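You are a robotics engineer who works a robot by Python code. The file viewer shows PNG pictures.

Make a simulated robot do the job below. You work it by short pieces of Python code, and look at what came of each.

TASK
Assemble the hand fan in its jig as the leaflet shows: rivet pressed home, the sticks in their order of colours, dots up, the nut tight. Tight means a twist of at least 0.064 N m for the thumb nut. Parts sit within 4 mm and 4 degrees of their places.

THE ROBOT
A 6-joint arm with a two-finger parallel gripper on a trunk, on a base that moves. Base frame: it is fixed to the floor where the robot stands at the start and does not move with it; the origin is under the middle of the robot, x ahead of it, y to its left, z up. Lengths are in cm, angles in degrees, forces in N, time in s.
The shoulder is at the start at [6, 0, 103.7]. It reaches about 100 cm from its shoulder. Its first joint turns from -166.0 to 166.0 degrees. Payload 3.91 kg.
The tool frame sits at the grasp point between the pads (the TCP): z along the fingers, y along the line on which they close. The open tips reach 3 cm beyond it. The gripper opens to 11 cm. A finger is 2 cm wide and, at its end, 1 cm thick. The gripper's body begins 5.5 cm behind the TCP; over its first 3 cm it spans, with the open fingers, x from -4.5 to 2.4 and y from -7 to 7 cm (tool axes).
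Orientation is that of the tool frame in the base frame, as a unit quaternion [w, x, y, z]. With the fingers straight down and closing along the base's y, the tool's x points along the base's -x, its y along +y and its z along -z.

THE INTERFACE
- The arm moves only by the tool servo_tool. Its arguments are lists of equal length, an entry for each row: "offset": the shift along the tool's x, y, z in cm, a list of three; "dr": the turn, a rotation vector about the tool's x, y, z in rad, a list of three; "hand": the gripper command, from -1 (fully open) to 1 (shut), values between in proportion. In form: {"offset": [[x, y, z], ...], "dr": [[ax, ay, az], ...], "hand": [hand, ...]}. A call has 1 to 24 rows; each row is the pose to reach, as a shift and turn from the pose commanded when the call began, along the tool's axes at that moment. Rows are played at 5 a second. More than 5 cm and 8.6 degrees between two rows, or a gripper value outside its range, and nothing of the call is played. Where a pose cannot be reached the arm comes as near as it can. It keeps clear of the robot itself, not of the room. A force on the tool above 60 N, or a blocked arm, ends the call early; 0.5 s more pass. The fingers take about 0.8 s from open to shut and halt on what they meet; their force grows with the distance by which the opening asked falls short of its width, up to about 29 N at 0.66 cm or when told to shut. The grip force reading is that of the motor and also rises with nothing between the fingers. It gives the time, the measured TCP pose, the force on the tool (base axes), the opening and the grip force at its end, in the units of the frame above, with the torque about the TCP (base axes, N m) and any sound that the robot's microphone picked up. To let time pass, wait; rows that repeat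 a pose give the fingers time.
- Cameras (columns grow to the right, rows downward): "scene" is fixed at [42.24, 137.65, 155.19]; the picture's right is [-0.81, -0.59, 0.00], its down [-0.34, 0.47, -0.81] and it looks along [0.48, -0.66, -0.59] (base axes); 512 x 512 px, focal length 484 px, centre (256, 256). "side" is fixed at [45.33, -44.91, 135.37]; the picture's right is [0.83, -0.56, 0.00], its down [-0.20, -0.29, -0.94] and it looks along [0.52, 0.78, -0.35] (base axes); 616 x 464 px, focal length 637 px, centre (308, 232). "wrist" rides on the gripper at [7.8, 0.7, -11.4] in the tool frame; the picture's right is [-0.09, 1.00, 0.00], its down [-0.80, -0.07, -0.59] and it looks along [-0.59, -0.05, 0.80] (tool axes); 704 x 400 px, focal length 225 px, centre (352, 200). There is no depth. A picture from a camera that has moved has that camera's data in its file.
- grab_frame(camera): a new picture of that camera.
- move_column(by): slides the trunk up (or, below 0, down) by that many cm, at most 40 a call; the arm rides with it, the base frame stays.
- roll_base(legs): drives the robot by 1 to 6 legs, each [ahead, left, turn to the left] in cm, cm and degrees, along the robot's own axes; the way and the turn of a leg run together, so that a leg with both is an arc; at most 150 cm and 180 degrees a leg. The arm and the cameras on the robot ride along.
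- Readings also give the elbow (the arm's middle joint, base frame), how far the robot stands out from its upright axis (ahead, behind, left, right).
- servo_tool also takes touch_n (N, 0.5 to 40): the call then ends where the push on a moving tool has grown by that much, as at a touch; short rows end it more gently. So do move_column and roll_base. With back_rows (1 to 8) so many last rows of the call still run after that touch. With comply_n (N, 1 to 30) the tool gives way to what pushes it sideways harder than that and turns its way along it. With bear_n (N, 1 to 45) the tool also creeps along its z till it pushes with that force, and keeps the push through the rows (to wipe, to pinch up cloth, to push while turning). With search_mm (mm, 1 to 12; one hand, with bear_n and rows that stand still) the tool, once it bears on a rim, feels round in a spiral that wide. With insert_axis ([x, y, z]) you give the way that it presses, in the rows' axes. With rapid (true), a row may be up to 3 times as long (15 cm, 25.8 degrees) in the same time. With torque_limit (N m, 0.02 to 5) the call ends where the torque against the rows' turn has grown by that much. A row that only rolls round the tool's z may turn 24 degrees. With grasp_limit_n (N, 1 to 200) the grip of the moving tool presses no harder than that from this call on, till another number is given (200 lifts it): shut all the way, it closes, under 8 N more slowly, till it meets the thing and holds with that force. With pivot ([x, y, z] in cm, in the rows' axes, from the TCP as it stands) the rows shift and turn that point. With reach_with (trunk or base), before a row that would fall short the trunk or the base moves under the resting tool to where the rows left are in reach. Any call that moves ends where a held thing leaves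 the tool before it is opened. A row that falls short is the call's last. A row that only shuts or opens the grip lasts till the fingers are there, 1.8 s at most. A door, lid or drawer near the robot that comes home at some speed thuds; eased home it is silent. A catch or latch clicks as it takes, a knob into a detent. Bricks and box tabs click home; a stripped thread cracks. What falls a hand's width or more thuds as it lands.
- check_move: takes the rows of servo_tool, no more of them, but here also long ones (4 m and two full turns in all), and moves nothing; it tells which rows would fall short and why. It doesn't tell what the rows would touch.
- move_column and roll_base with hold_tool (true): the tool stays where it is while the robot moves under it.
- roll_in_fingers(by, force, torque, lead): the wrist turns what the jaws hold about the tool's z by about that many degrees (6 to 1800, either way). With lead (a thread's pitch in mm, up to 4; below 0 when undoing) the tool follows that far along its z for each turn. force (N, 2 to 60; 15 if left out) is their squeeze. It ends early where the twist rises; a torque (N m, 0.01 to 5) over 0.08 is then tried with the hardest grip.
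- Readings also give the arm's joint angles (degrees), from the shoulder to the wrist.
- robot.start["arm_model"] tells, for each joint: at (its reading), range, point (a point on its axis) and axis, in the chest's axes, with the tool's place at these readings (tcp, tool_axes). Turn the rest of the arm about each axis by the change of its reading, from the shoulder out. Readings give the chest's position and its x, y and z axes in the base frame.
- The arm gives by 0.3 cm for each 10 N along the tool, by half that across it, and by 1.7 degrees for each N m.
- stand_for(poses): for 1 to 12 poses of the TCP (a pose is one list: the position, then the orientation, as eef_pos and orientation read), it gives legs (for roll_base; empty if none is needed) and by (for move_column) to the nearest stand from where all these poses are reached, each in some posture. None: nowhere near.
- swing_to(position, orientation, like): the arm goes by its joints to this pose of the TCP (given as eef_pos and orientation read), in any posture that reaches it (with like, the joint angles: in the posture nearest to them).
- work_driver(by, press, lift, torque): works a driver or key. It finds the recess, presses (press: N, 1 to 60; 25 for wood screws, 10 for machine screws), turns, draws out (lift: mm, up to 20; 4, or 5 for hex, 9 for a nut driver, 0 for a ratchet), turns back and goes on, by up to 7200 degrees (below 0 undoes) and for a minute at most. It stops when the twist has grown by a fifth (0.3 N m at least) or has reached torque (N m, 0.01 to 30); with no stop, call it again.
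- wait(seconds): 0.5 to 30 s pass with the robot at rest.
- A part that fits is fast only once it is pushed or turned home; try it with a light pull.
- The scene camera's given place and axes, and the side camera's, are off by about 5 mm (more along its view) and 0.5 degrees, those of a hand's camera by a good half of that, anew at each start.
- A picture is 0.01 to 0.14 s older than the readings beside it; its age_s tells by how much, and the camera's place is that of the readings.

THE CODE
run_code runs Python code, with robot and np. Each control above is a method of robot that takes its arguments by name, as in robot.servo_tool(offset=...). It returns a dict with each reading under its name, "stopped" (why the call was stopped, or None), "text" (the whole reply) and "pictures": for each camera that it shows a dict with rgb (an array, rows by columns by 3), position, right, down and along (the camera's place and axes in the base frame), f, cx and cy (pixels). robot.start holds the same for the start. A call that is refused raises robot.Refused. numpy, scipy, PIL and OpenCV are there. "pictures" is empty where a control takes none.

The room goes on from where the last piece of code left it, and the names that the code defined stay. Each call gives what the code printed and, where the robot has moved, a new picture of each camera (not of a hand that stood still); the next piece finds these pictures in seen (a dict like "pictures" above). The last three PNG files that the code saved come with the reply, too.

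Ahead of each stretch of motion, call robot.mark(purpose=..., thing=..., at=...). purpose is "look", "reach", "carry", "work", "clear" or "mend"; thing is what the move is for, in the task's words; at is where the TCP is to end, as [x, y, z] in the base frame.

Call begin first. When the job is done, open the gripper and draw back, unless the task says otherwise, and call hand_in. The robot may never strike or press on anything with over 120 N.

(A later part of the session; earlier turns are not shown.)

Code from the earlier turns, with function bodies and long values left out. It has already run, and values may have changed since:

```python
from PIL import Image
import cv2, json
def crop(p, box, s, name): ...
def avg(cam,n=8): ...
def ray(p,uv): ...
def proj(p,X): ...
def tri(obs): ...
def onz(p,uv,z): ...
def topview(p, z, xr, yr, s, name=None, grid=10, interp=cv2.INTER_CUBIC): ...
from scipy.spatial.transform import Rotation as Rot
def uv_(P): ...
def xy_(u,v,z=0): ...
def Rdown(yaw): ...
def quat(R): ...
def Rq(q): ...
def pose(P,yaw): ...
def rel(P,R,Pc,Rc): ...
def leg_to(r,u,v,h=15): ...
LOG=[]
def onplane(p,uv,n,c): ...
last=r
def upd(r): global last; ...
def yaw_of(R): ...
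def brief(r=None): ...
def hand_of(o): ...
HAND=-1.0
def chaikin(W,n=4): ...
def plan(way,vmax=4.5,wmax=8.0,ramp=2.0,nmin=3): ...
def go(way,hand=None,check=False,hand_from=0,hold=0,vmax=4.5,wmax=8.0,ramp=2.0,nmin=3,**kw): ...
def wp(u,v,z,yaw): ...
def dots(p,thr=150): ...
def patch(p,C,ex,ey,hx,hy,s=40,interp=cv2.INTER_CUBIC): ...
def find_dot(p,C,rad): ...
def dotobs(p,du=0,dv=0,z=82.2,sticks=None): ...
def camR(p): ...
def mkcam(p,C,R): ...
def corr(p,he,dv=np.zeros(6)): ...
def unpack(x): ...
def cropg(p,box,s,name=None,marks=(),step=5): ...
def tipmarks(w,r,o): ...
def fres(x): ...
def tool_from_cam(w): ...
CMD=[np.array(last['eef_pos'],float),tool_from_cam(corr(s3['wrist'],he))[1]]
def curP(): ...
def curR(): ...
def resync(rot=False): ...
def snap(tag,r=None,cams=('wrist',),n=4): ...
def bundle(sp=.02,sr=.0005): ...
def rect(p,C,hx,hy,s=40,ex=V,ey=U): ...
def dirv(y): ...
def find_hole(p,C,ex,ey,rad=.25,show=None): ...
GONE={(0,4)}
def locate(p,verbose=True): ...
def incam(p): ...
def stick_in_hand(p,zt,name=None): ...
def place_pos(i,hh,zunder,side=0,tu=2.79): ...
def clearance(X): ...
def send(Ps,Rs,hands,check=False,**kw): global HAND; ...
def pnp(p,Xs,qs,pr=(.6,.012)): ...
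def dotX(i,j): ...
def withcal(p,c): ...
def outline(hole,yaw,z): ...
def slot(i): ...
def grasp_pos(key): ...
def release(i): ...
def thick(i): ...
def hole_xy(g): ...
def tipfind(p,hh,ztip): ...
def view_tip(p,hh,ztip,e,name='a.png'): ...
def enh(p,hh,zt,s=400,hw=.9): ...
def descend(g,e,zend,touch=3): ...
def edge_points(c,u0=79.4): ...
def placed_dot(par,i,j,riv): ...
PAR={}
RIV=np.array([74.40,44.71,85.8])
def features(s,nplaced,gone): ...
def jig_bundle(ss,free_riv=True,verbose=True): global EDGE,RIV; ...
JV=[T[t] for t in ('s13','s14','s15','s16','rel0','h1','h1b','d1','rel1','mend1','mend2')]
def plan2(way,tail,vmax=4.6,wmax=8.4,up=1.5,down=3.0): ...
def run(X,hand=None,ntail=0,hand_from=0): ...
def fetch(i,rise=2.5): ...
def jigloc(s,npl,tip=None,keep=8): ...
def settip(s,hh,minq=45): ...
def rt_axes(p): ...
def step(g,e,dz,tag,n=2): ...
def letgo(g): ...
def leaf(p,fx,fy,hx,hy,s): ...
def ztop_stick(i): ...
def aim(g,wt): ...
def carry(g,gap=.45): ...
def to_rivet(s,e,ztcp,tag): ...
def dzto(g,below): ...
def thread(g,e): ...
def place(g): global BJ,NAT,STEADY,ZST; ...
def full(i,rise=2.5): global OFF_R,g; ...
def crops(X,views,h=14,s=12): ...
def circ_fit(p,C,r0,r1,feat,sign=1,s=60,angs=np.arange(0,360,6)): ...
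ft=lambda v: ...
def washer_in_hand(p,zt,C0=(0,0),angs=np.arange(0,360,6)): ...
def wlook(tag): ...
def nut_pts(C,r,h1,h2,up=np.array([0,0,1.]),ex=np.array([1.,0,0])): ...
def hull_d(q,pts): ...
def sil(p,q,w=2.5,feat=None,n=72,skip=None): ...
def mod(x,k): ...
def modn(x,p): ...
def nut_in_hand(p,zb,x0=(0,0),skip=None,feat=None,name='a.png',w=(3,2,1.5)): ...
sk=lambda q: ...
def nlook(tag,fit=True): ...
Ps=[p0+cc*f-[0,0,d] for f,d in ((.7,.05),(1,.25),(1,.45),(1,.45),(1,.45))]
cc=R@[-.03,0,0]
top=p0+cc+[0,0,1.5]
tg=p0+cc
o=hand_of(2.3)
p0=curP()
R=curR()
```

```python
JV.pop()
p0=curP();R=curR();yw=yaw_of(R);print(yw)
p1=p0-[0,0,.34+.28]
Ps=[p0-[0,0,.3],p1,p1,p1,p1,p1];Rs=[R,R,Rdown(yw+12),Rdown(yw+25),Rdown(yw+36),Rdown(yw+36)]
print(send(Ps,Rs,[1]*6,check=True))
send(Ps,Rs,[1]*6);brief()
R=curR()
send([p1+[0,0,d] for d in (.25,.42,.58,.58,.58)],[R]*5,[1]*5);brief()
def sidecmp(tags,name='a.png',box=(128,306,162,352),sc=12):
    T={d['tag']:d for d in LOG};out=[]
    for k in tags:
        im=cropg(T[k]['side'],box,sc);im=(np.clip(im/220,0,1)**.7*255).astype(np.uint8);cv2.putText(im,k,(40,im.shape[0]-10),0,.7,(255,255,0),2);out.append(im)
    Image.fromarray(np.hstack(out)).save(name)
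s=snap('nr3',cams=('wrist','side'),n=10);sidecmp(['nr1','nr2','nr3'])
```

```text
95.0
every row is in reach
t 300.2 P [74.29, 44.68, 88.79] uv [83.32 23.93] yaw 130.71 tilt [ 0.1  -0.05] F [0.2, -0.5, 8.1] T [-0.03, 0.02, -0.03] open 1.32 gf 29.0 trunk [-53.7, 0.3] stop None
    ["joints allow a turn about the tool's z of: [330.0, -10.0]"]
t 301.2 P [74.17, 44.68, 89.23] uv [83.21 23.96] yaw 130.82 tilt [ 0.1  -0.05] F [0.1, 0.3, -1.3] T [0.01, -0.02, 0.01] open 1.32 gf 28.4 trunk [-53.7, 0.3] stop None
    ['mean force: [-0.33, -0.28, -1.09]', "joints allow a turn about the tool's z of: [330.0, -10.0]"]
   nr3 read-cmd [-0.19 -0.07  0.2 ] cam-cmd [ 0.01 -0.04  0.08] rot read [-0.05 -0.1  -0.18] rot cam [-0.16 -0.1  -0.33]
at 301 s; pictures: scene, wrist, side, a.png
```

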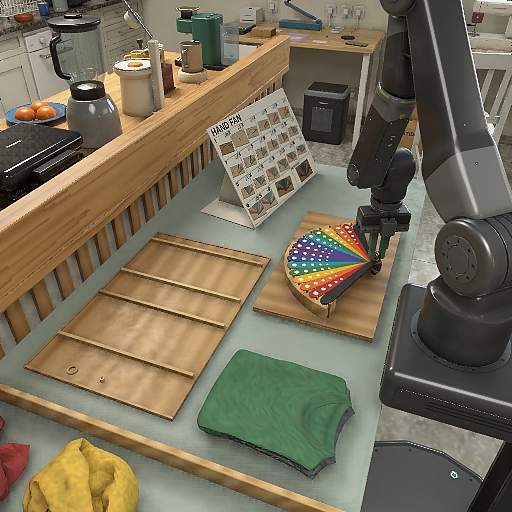

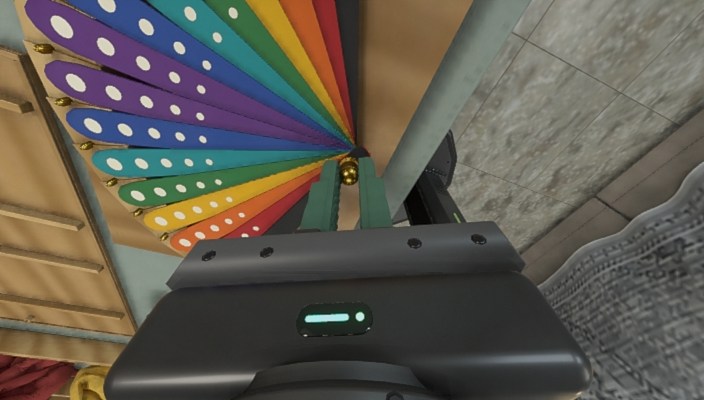

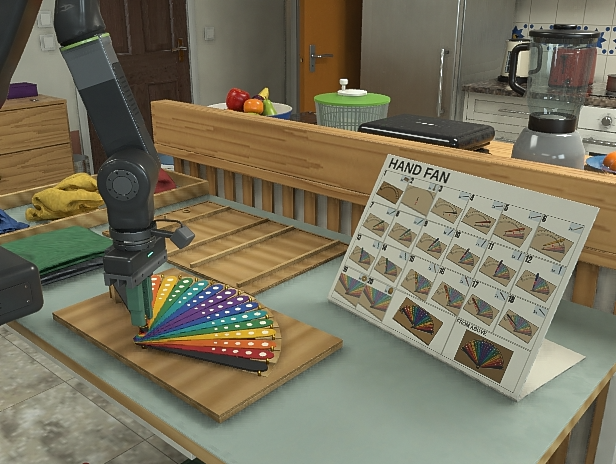

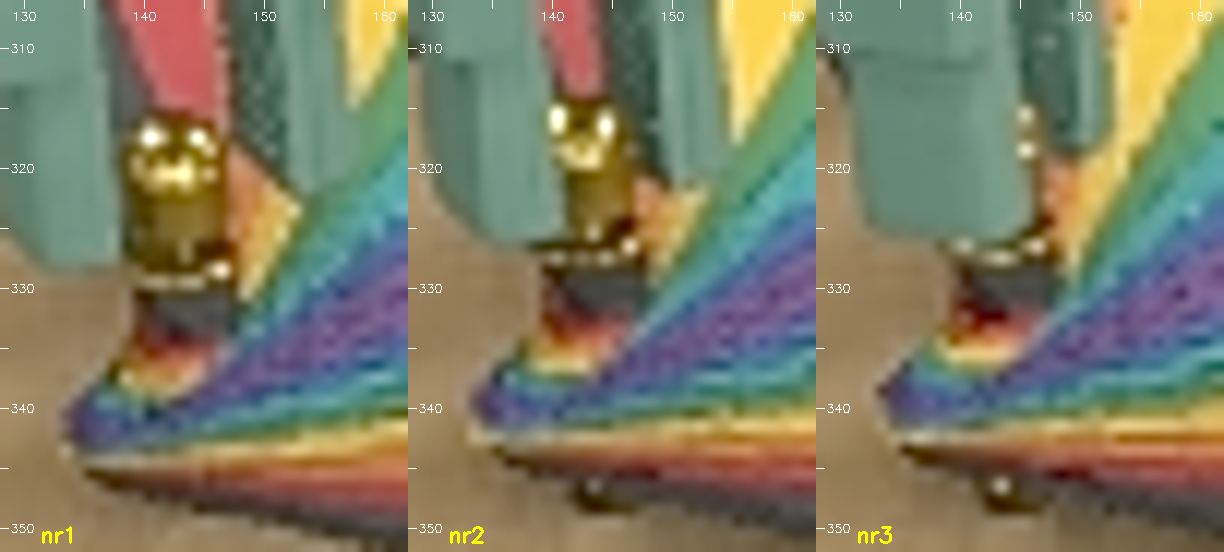

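```python
p0=curP();yw=yaw_of(curR());print(yw,p0)
pS=p0-[0,0,.33];o=hand_of(2.2)
def yaws(a,b,mx=23.):
    n=int(np.ceil(abs(b-a)/mx))+1
    v=np.ones(n);v[0]=v[-1]=.5
    return a+(b-a)*np.cumsum(v)/v.sum()
def sendrot(Ps,ys,hands,check=False,**kw):
    """like send, for pure rolls of any size"""
    global HAND,YW
    P,R=curP(),curR()
    off=[(R.T@(np.asarray(p)-P)).tolist() for p in Ps];dr=[[0,0,float(np.radians(YW-y))] for y in ys];hands=[float(h) for h in hands]
    if check: return robot.check_move(offset=off,dr=dr,hand=hands)['text']
    r=robot.servo_tool(offset=off,dr=dr,hand=hands,**kw);upd(r);HAND=hands[-1]
    CMD[0]=np.array(Ps[-1],float);CMD[1]=Rdown(ys[-1]);YW=float(ys[-1])
    if r['stopped']: print('  STOPPED: CMD not valid')
    return r
YW=yw
ys=list(yaws(yw,-170.));Ps=[pS+[0,0,.1],pS,pS]+[pS]*len(ys);yy=[yw]*3+ys;hs=[1,1,o]+[o]*len(ys)
print(len(yy),sendrot(Ps,yy,hs,check=True))
```

```text
131.0 [74.357 44.746 89.03 ]
18 every row is in reach
at 301 s; pictures: scene, wrist, side
```

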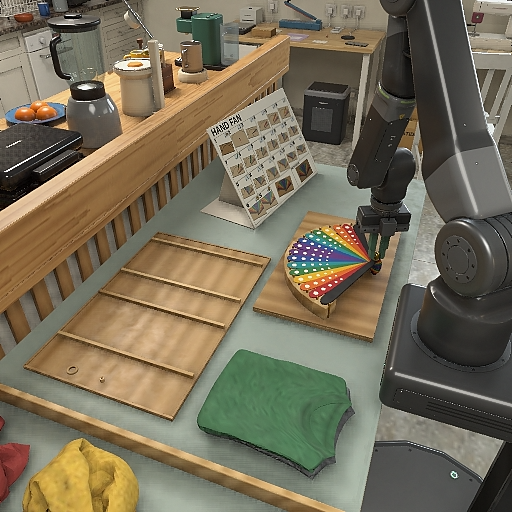

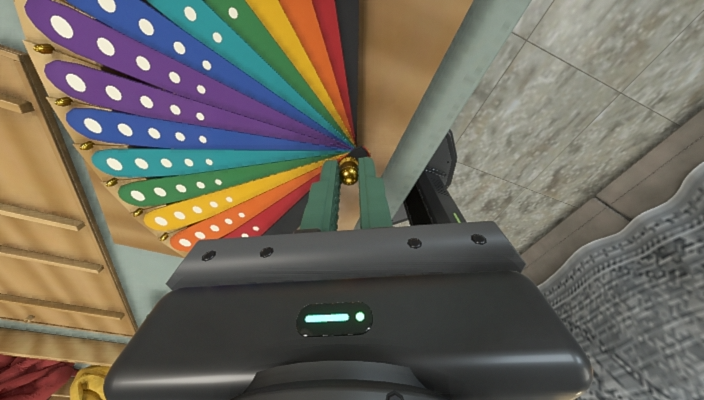

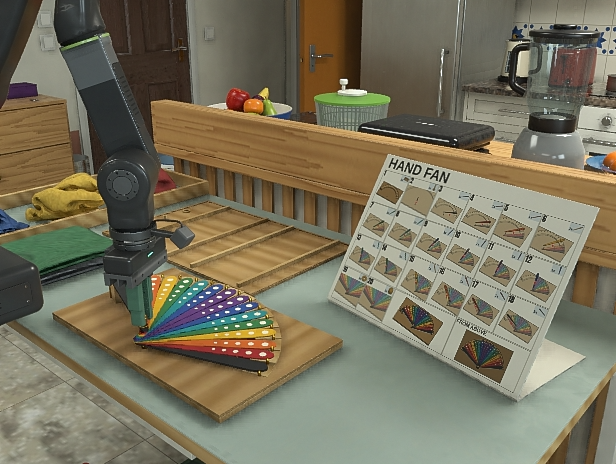

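```python
robot.mark(purpose='mend',thing='thumb nut',at=pS.tolist())
sendrot(Ps,yy,hs);brief()
s=nlook('nr4')
```

```text
t 305.7 P [74.09, 44.75, 88.68] uv [83.15 24.05] yaw -169.90 tilt [ 0.03 -0.34] F [-0.5, -0.8, -1.2] T [0.01, -0.01, -0.02] open 2.13 gf 0.1 trunk [-53.7, 0.3] stop None
    ["joints allow a turn about the tool's z of: [30.0, -310.0]"]
   nr4 read-cmd [-0.27  0.   -0.02] cam-cmd [-0.1   0.05 -0.17] rot read [-0.34 -0.03  0.1 ] rot cam [-0.29 -0.08 -0.23]
   jig nr4 n 0 31 14 true-cmd [-0.04 -0.04 -0.15] rot [-0.4  -0.07 -0.25] rivet in tool [-0.002  0.047  2.845]
   e [-0.002  0.057] tip below nut base -0.45
at 306 s; pictures: scene, wrist, side, a.png
```

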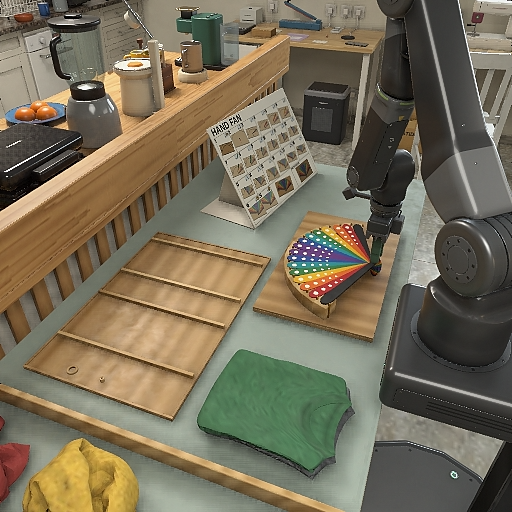

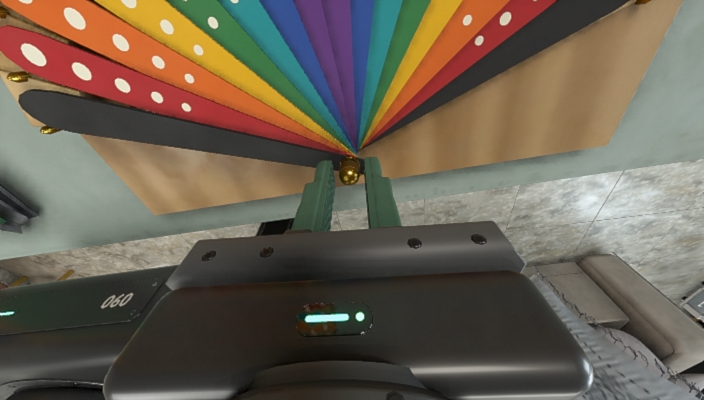

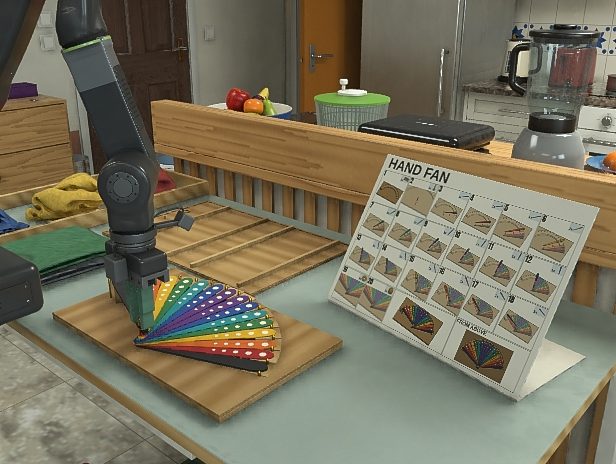

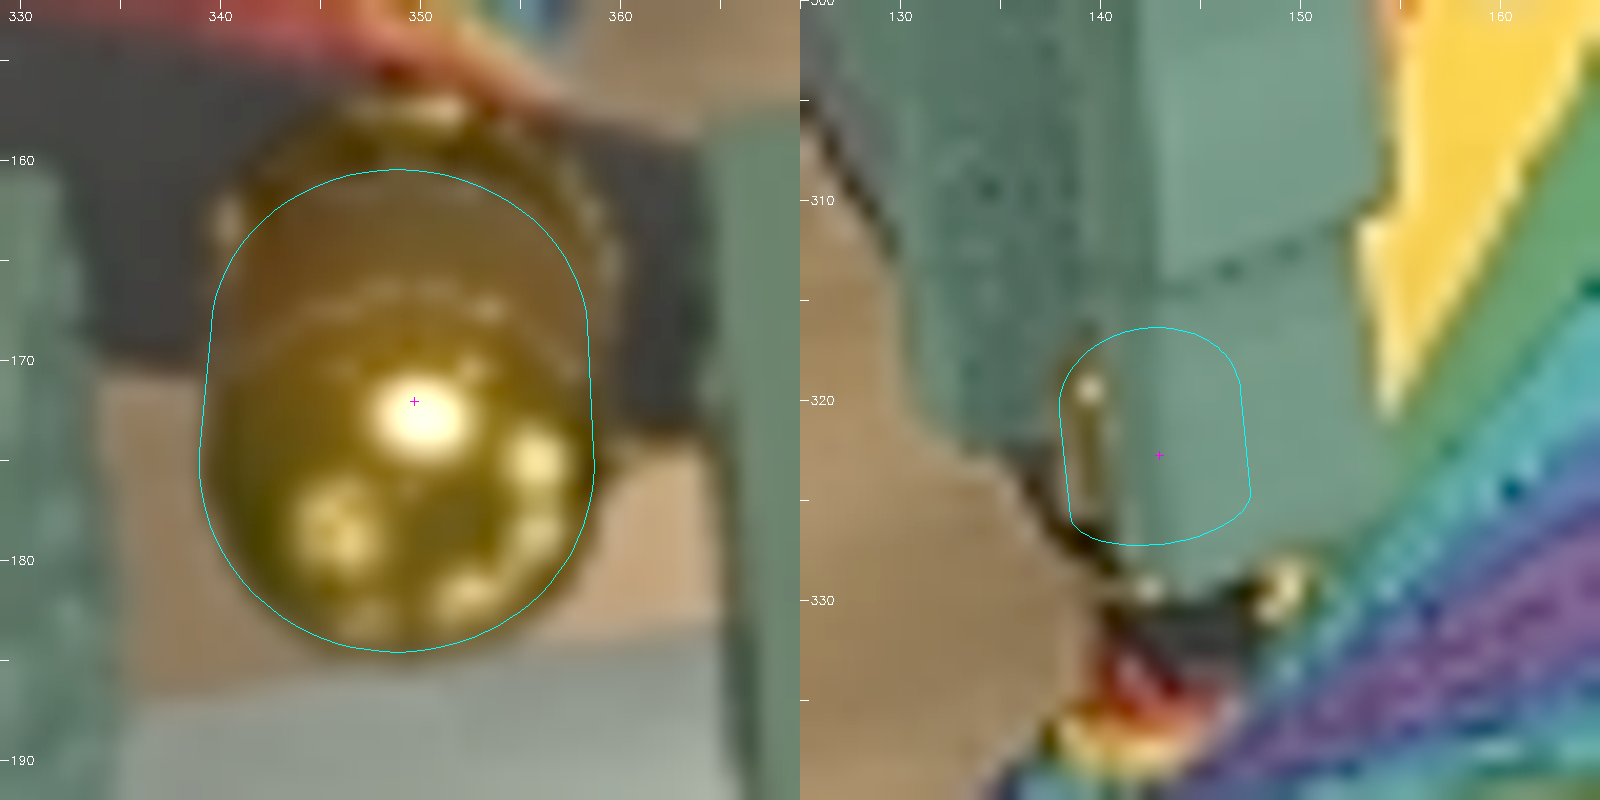

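```python
JV.pop()
pS=curP()+[0,0,.06];pL=pS-[0,0,.27]
ys=list(yaws(-170.,95.))
Ps=[pS,pS,pL]+[pL+[0,0,.05*k/len(ys)] for k in range(len(ys))]+[pL+[0,0,.05]];yy=[-170.]*3+ys+[95.];hs=[HAND]+[1]*(len(yy)-1)
sendrot(Ps,yy,hs);brief()
s=snap('nr5',cams=('wrist','side'),n=10)
p1=curP()
sendrot([p1+[0,0,d] for d in (.2,.36,.5,.5,.5)],[95.]*5,[1]*5);brief()
s=snap('nr6',cams=('wrist','side'),n=10);sidecmp(['nr1','nr2','nr5','nr6'])
```

```text
t 309.6 P [74.26, 44.76, 88.85] uv [83.31 24.01] yaw 94.78 tilt [ 0.17 -0.16] F [0.0, -0.2, 7.7] T [-0.04, -0.01, 0.02] open 1.39 gf 29.2 trunk [-53.7, 0.3] stop None
    ["joints allow a turn about the tool's z of: [300.0, -40.0]"]
   nr5 read-cmd [-0.1   0.01  0.31] cam-cmd [ 0.1  -0.03  0.22] rot read [-0.15 -0.17 -0.22] rot cam [-0.27 -0.08 -0.39]
t 310.6 P [74.22, 44.72, 89.18] uv [83.27 23.99] yaw 94.78 tilt [0.16 0.01] F [0.2, 0.2, -0.7] T [-0.03, 0.03, 0.02] open 1.39 gf 28.7 trunk [-53.7, 0.3] stop None
    ['mean force: [-0.55, -0.01, -1.46]', "joints allow a turn about the tool's z of: [300.0, -40.0]"]
   nr6 read-cmd [-0.14 -0.03  0.14] cam-cmd [-0.04  0.08  0.01] rot read [ 0.01 -0.16 -0.22] rot cam [-0.12 -0.08 -0.31]
at 311 s; pictures: scene, wrist, side, a.png
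```

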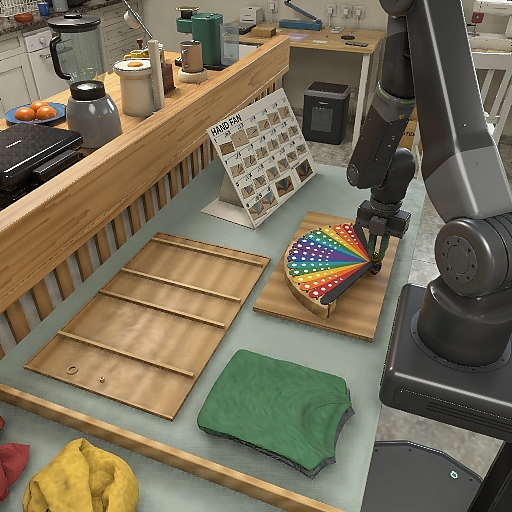

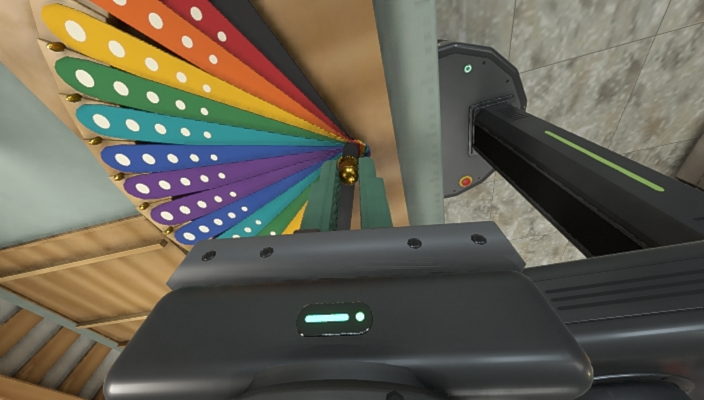

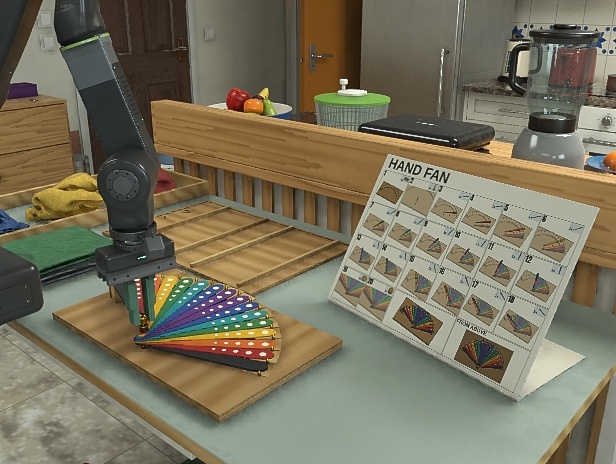

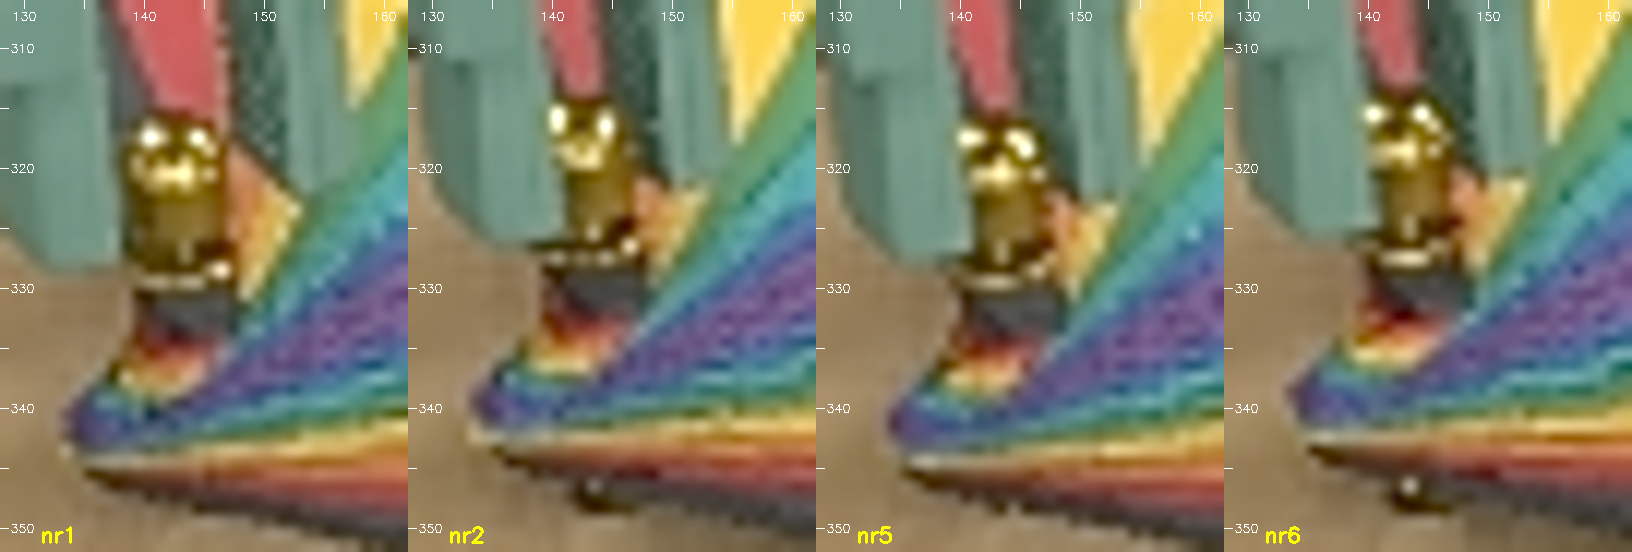

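```python
T={d['tag']:d for d in LOG}
def cen(im,box):
    a=im[box[1]:box[3],box[0]:box[2]].astype(float).sum(2);w=np.clip(a-250,0,None);yy,xx=np.mgrid[box[1]:box[3],box[0]:box[2]]+.5
    return round((w*xx).sum()/w.sum(),2),round((w*yy).sum()/w.sum(),2)
for k in ('nh3','nh4','nh5','nh6','nh7','nr1','nr5'):
    im=T[k]['side']['rgb'];print(k,cen(im,(139,315,143,319)),cen(im,(143,315,147,319)),cen(im,(140,319,146,323)),'washer',cen(im,(140,328,146,331)))
s=T['wopen'];ft2=lambda v:-(v[:,0]-v[:,2])
for z in (3.3,3.4,3.5,3.6):
    C,r,m,n=circ_fit(incam(s['wrist']),[-.12,.02,z],.55,.95,ft2);print(z,C.round(3),round(r,3),'rivet',s['riv_tool'].round(3))
for k in ('nr1','nh7'):
    p=T[k]['wrist'];print(k,T[k]['riv_tool'])
sidecmp(['wopen','nh4','nr1','nr5'],box=(132,311,154,339),sc=19)
```

```text
nh3 (np.float64(140.78), np.float64(317.55)) (np.float64(145.0), np.float64(317.84)) (np.float64(143.14), np.float64(320.39)) washer (np.float64(144.06), np.float64(329.28))
nh4 (np.float64(140.79), np.float64(317.55)) (np.float64(144.6), np.float64(317.73)) (np.float64(143.25), np.float64(320.63)) washer (np.float64(144.34), np.float64(329.5))
nh5 (np.float64(140.81), np.float64(317.49)) (np.float64(145.09), np.float64(317.93)) (np.float64(142.96), np.float64(320.34)) washer (np.float64(143.92), np.float64(329.35))
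nh6 (np.float64(140.38), np.float64(317.71)) (np.float64(144.46), np.float64(318.02)) (np.float64(143.15), np.float64(320.55)) washer (np.float64(142.63), np.float64(329.09))
nh7 (np.float64(140.73), np.float64(317.39)) (np.float64(144.78), np.float64(317.78)) (np.float64(143.14), np.float64(320.48)) washer (np.float64(143.99), np.float64(329.29))
nr1 (np.float64(140.74), np.float64(317.39)) (np.float64(144.98), np.float64(317.55)) (np.float64(143.03), np.float64(320.49)) washer (np.float64(143.18), np.float64(329.41))
nr5 (np.float64(140.77), np.float64(317.48)) (np.float64(145.14), np.float64(317.95)) (np.float64(143.15), np.float64(320.4)) washer (np.float64(143.05), np.float64(329.5))
3.3 [-0.045  0.037  3.3  ] 0.767 rivet [-0.126  0.026  2.701]
3.4 [-0.101  0.033  3.4  ] 0.77 rivet [-0.126  0.026  2.701]
3.5 [-0.158  0.036  3.5  ] 0.77 rivet [-0.126  0.026  2.701]
3.6 [-0.214  0.025  3.6  ] 0.775 rivet [-0.126  0.026  2.701]
nr1 [-0.007 -0.016  3.032]
nh7 [ 0.183 -0.038  2.569]
at 311 s; pictures: a.png
```

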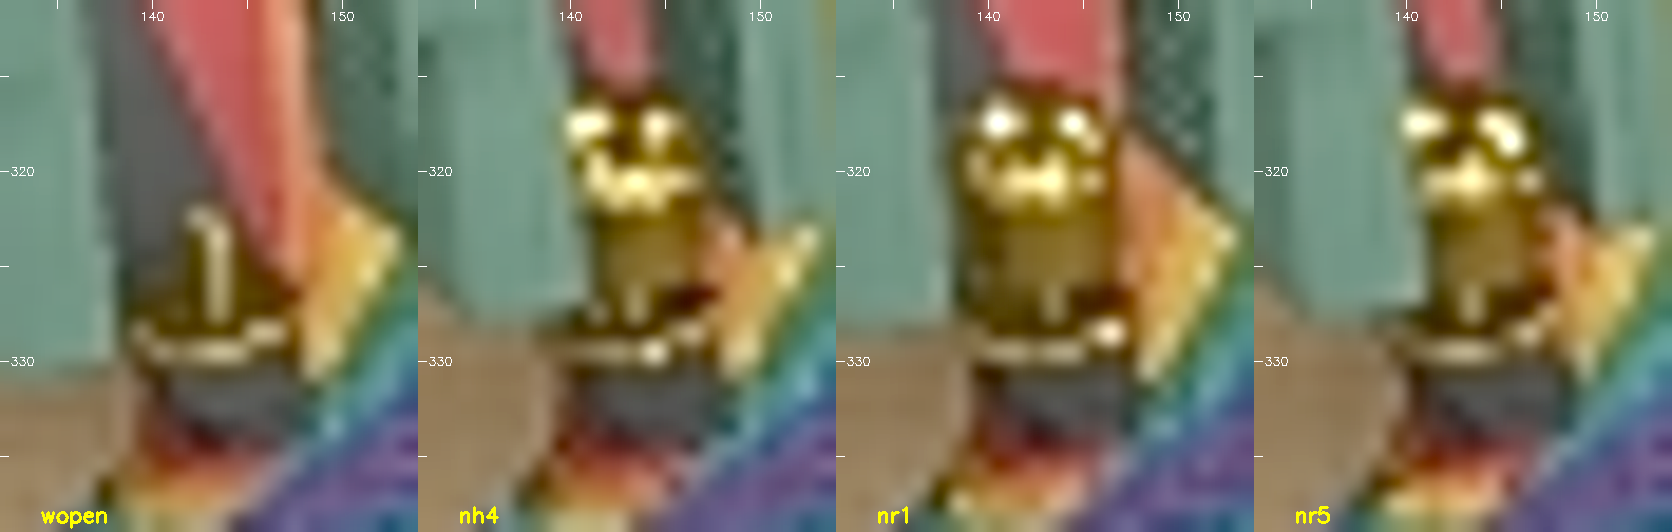

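```python
from scipy.spatial.transform import Slerp
def Rtilt(yaw,al): return Rdown(yaw)@Rot.from_rotvec([0,np.radians(al),0]).as_matrix()
ERR=np.array([-.05,-.09,-.06]);Gw=np.array([RIV[0],RIV[1],85.88]);ZG=84.87
p0=curP();R0=curR();pS=p0-[0,0,.30];o=hand_of(2.2)
al=14.;yw=60.;d=1.3;h=Gw[2]-(ZG+.12);a=np.radians(al)
G1=np.array([-1+d*np.cos(a)+h*np.sin(a),-.01,3.17-(h*np.cos(a)-d*np.sin(a))]);G0=R0.T@(Gw-pS-ERR);print(G0,G1)
Ps=[pS+[0,0,.1],pS,pS];Rs=[R0]*3;hs=[1,1,o]
for f in (.1,.28,.47,.66,.85,1.):
    R=Rtilt(95+(yw-95)*f,al*f);Ps.append(Gw-ERR-R@(G0+(G1-G0)*f)+[0,0,.15*np.sin(np.pi*f)]);Rs.append(R);hs.append(o)
print([round((P+ERR+R@[-1,0,3.17])[2],2) for P,R in zip(Ps,Rs)])
t=send(Ps,Rs,hs,check=True);print(t);assert t.startswith('every')
robot.mark(purpose='mend',thing='thumb nut',at=Ps[-1].tolist())
send(Ps,Rs,hs);brief()
def tlook(tag,loc=True):
    s=snap(tag,cams=('wrist','side'),n=10)
    if loc:
        features(s,16,set(GONE));s['f']['edge']=s['f']['edge'][:0];sv=dict(PAR);jig_bundle(JV[-6:]+[s],free_riv=False,verbose=False);PAR.update(sv)
        P,R=s['true'];print('   n',len(s['f']['dots']),'true-cmd',(P-curP()).round(2),'G in tool',(R.T@(Gw-P)).round(3),'corner z',(P+R@[-1,1,3.17])[2].round(2))
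    a=cropg(s['wrist'],(322,145,378,201),14);c=cropg(s['side'],(119,296,168,345),16)
    Image.fromarray((np.clip(np.hstack([a,c])/220,0,1)**.7*255).astype(np.uint8)).save('a.png');return s
s=tlook('c0')
```

```text
[ 0.016 -0.015  2.8  ] [ 0.477 -0.01   2.621]
[np.float64(85.61), np.float64(85.51), np.float64(85.51), np.float64(85.51), np.float64(85.5), np.float64(85.44), np.float64(85.32), np.float64(85.15), np.float64(84.99)]
every row is in reach
t 313.2 P [74.84, 45.84, 88.41] uv [84.15 24.91] yaw 59.94 tilt [ -6.78 -11.92] F [0.0, 0.4, 0.5] T [-0.03, 0.0, -0.02] open 2.19 gf 0.0 trunk [-53.7, 0.3] stop None
    ["joints allow a turn about the tool's z of: [190.0, -150.0]"]
   c0 read-cmd [-0.07  0.15  0.04] cam-cmd [-0.01 -0.05  0.02] rot read [ 0.08 -0.16 -0.04] rot cam [ 0.1  -0.13 -0.15]
   n 26 true-cmd [-0.07 -0.02 -0.1 ] G in tool [ 0.533 -0.065  2.595] corner z 84.95
at 313 s; pictures: scene, wrist, side, a.png
```

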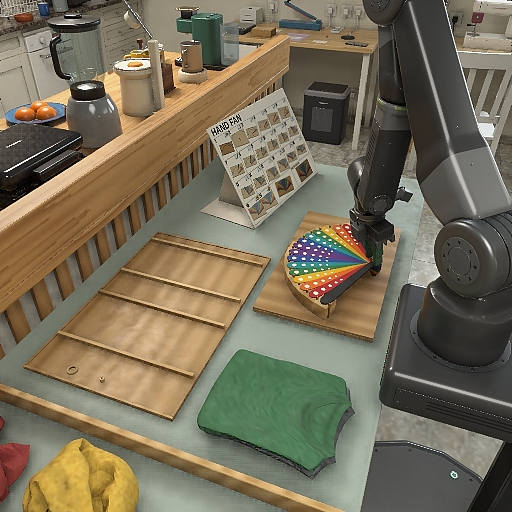

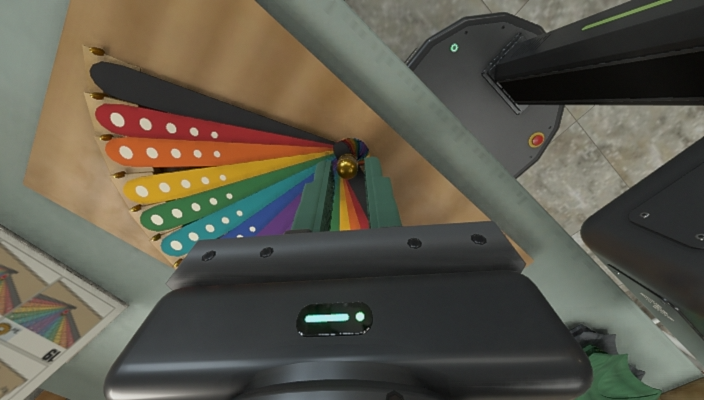

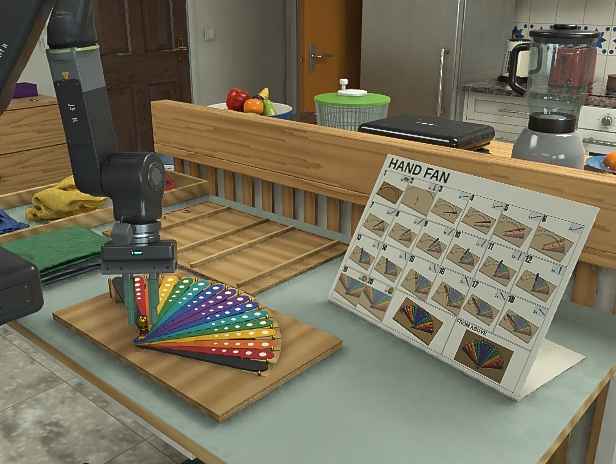

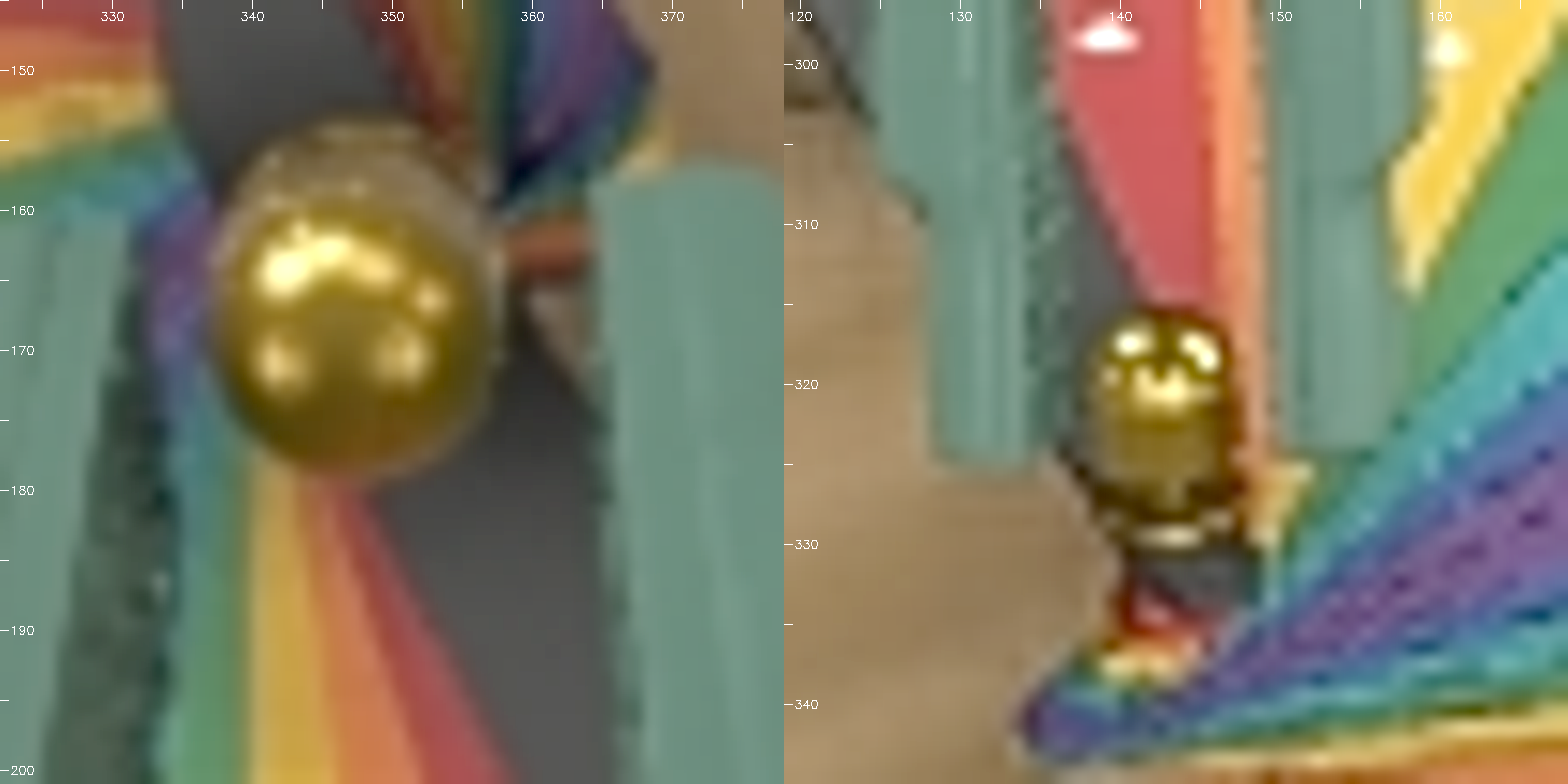

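```python
p0=curP();R0=curR();p1=p0+R0@[0,-.05,0]
send([p1,p1],[R0]*2,[HAND,1]);brief()
PIV=np.array([RIV[0],RIV[1],85.45])-np.array([-.07,-.02,-.1])
def lever(als,ups):
    Ps=[];Rs=[]
    for a_,u_ in zip(als,ups):
        R=Rtilt(60.,a_);Ps.append(PIV+R@(R0.T@(p1-PIV))+[0,0,u_]);Rs.append(R)
    return Ps,Rs
Ps,Rs=lever([16,18,20,20,20],[.01,.02,.03,.03,.03])
print(send(Ps,Rs,[1]*5,check=True))
send(Ps,Rs,[1]*5);brief()
def meanFT(n=10):
    r=[robot.grab_frame(camera='wrist') for i in range(n)]
    return r[0].keys()
print(meanFT(1))
print('T tool',(curR().T@last['ft_torque']).round(3),'F tool',(curR().T@last['force']).round(1))
s=tlook('c1')
```

```text
t 314.0 P [74.92, 45.68, 88.45] uv [84.19 24.73] yaw 60.14 tilt [ -7.21 -12.06] F [0.5, -0.7, 0.2] T [0.02, -0.04, 0.01] open 1.41 gf 29.3 trunk [-53.7, 0.3] stop None
    ["joints allow a turn about the tool's z of: [190.0, -150.0]"]
every row is in reach
t 315.0 P [74.97, 45.95, 88.35] uv [84.31 24.98] yaw 60.19 tilt [ -9.53 -16.88] F [0.7, 0.6, -0.1] T [0.07, -0.02, -0.02] open 1.41 gf 28.9 trunk [-53.7, 0.3] stop None
    ['mean force: [0.33, 1.08, -0.29]', "joints allow a turn about the tool's z of: [180.0, -160.0]"]
dict_keys(['stopped', 'text', 'taken', 'pictures'])
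T tool [-0.023 -0.071  0.013] F tool [-0.9 -0.3 -0.2]
   c1 read-cmd [-0.13  0.04  0.09] cam-cmd [ 0.03 -0.11 -0.02] rot read [ 0.14 -0.21  0.23] rot cam [-0.01 -0.15 -0.06]
   n 26 true-cmd [-0.05  0.01 -0.16] G in tool [ 0.626 -0.005  2.588] corner z 84.77
at 315 s; pictures: scene, wrist, side, a.png
```

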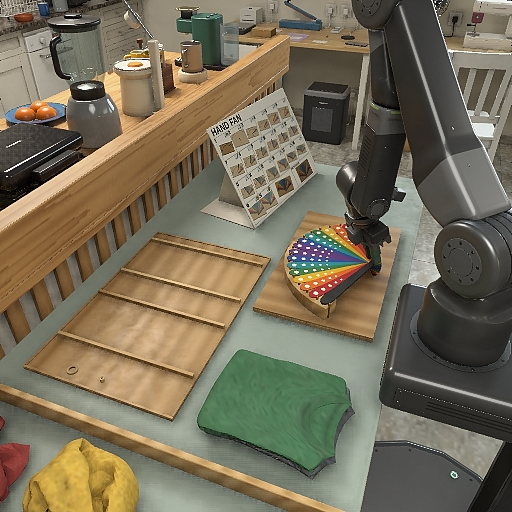

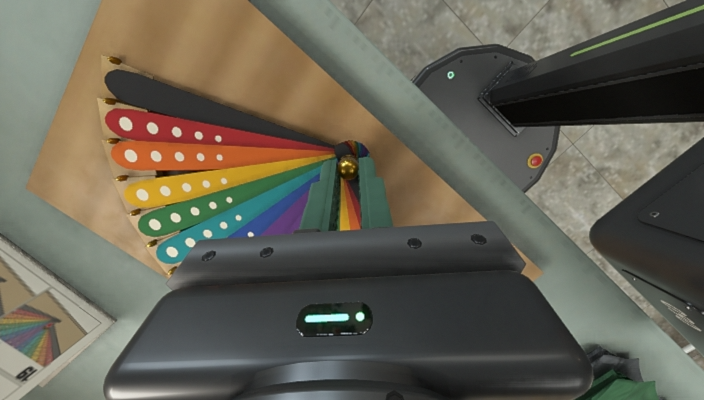

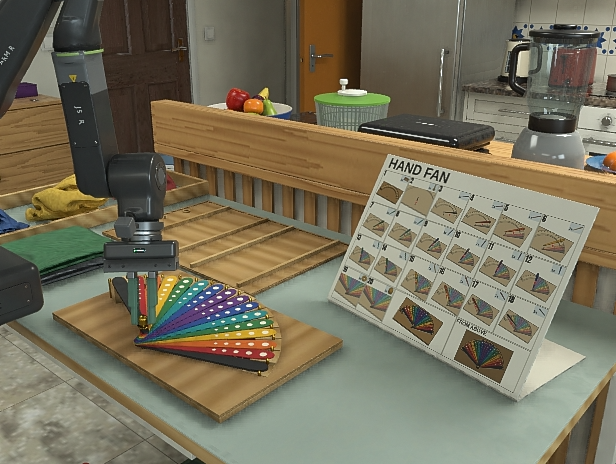

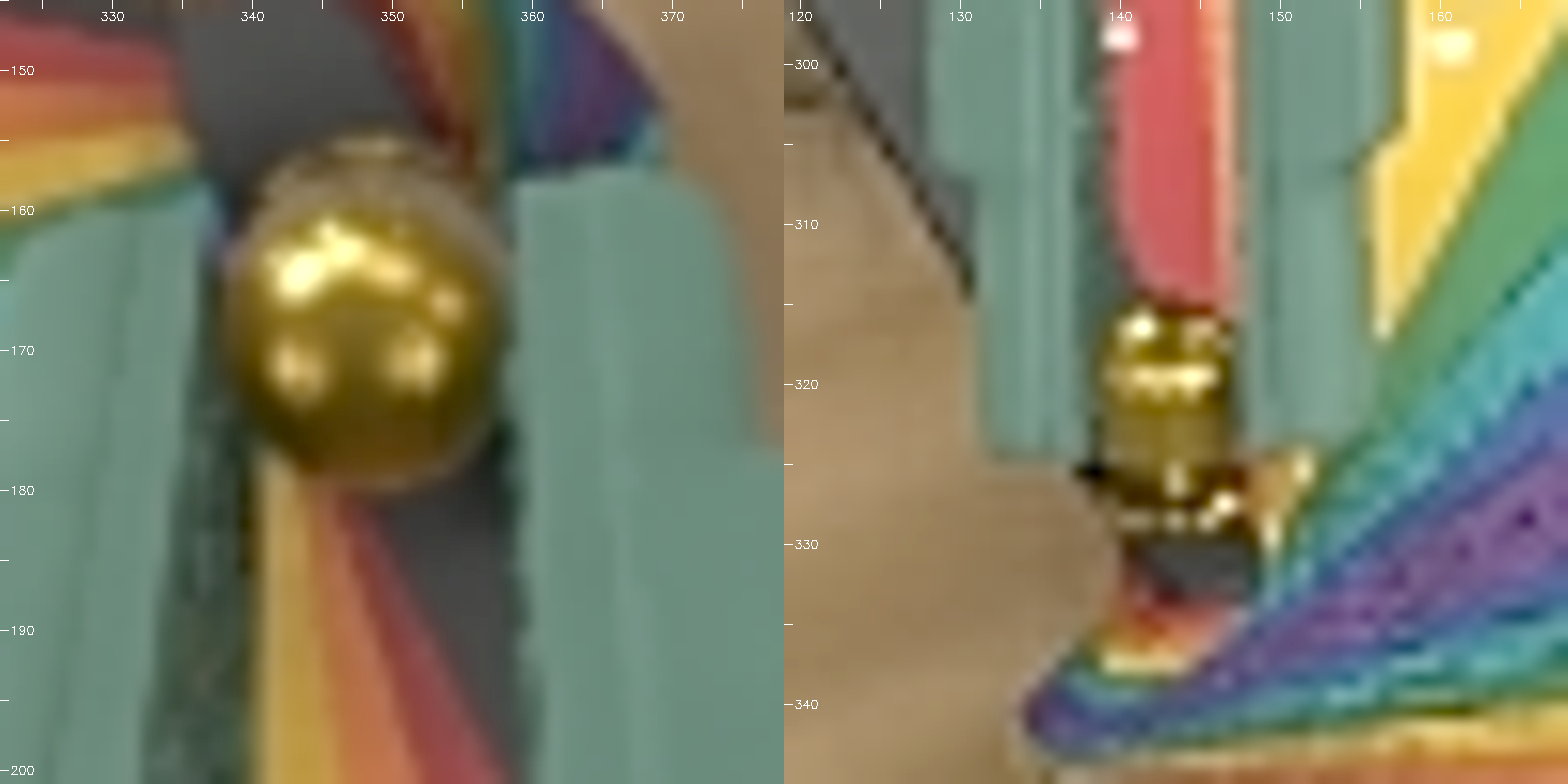

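```python
p1=curP();R0=curR();PIV=np.array([RIV[0],RIV[1],85.9])+.1*dirv(60)-np.array([-.05,0,-.1])
Ps,Rs=lever([22,24,26,26,26],[0]*5);Ps=[P-dirv(60)*f*.12 for P,f in zip(Ps,(.4,.7,1,1,1))]
print(send(Ps,Rs,[1]*5,check=True))
send(Ps,Rs,[1]*5);brief()
print('T tool',(curR().T@last['ft_torque']).round(3),'F tool',(curR().T@last['force']).round(1))
s=tlook('c2')
```

```text
every row is in reach
t 316.1 P [74.96, 46.09, 88.27] uv [84.33 25.12] yaw 60.20 tilt [-12.35 -21.87] F [1.2, 0.9, 2.1] T [0.09, -0.06, 0.01] open 1.41 gf 28.8 trunk [-53.7, 0.3] stop None
    ['mean force: [1.15, 0.39, 1.1]', "joints allow a turn about the tool's z of: [170.0, -160.0]"]
T tool [ 0.011 -0.108 -0.006] F tool [-0.3 -0.6 -2.5]
   c2 read-cmd [-0.19  0.08  0.16] cam-cmd [-0.02  0.   -0.11] rot read [-0.07 -0.12  0.27] rot cam [-0.12 -0.09 -0.06]
   n 24 true-cmd [-0.06  0.01 -0.17] G in tool [ 0.509 -0.01   2.539] corner z 84.64
at 316 s; pictures: scene, wrist, side, a.png
```

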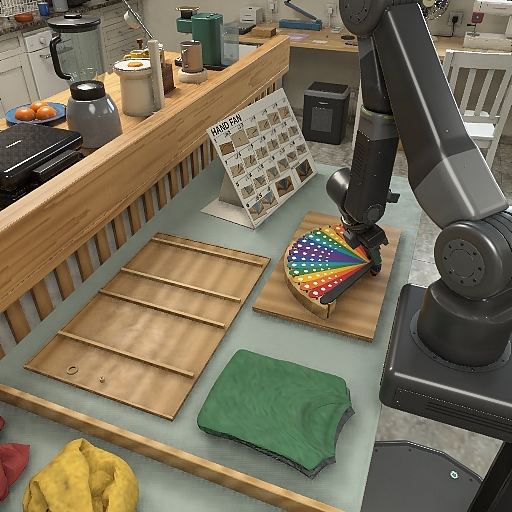

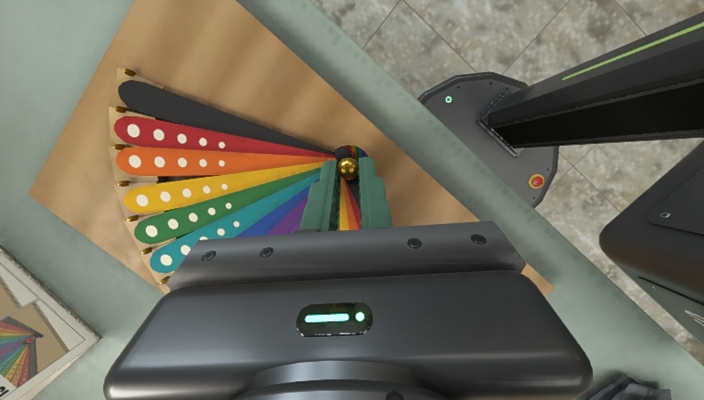

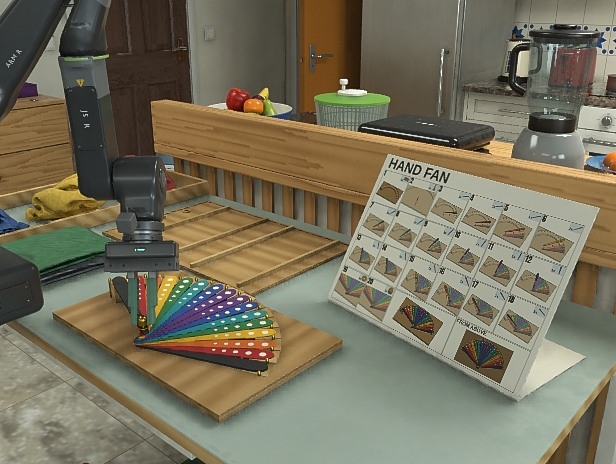

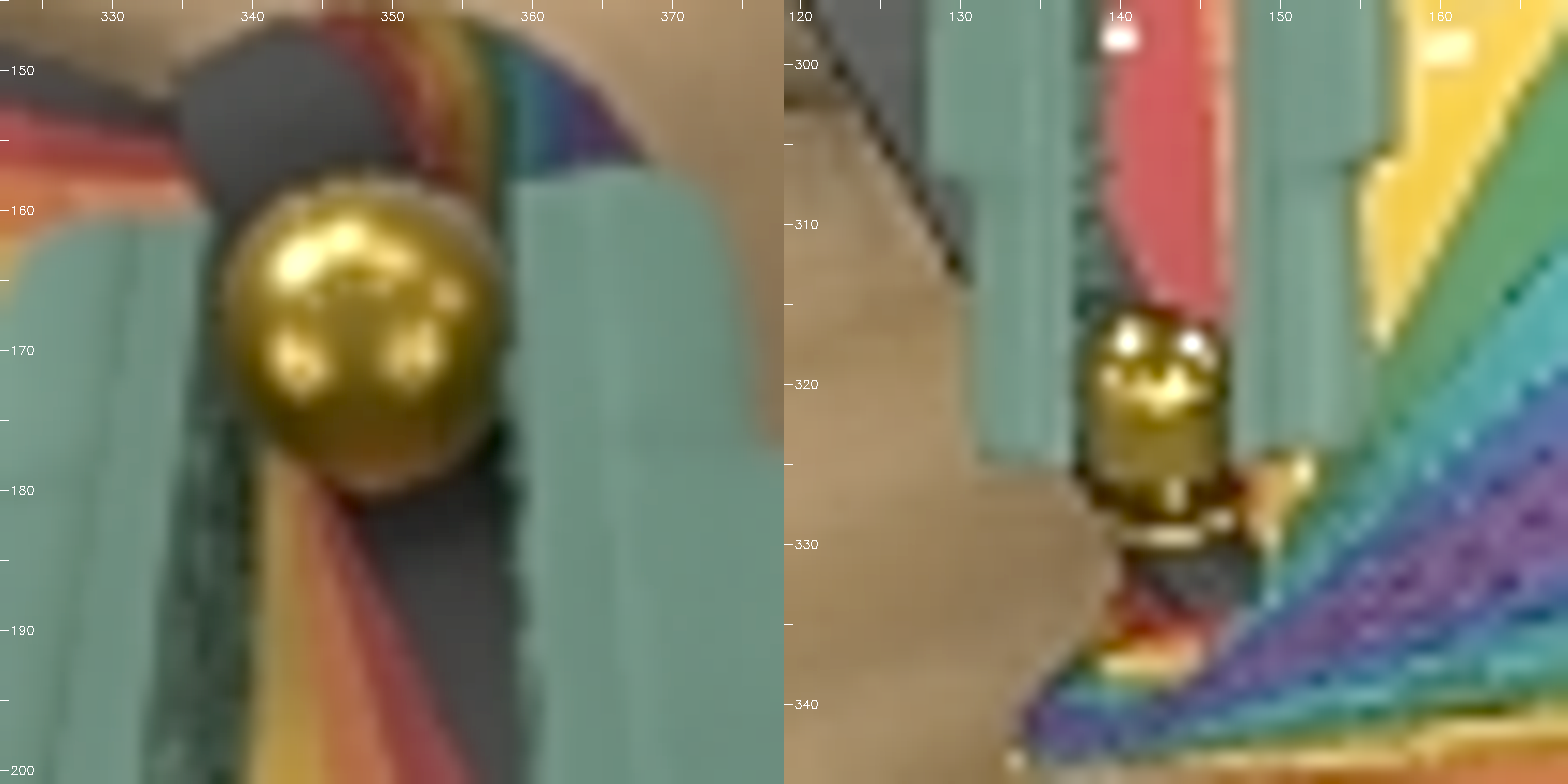

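```python
p1=curP();R0=curR();PIV=np.array([RIV[0],RIV[1],85.9])-np.array([-.06,0,-.12])
Ps,Rs=lever([28,30,32,34,34,34],[0]*6)
t=send(Ps,Rs,[1]*6,check=True);print(t);assert t.startswith('every')
send(Ps,Rs,[1]*6);brief()
print('T tool',(curR().T@last['ft_torque']).round(3),'F tool',(curR().T@last['force']).round(1))
s=tlook('c3')
```

```text
every row is in reach
t 317.4 P [75.09, 46.32, 88.14] uv [84.52 25.31] yaw 60.06 tilt [-15.84 -27.78] F [-0.7, 1.2, 3.8] T [0.03, 0.08, -0.01] open 1.41 gf 29.1 trunk [-53.7, 0.3] stop None
    ['mean force: [-0.92, 0.72, 3.61]', "joints allow a turn about the tool's z of: [170.0, -170.0]"]
T tool [-0.075  0.014 -0.039] F tool [ 1.6  1.2 -3.5]
   c3 read-cmd [-0.2   0.08  0.27] cam-cmd [0.03 0.02 0.11] rot read [ 0.01 -0.14  0.13] rot cam [-0.06 -0.15 -0.13]
   n 24 true-cmd [-0.02 -0.02 -0.01] G in tool [0.418 0.035 2.678] corner z 84.68
at 317 s; pictures: scene, wrist, side, a.png
```

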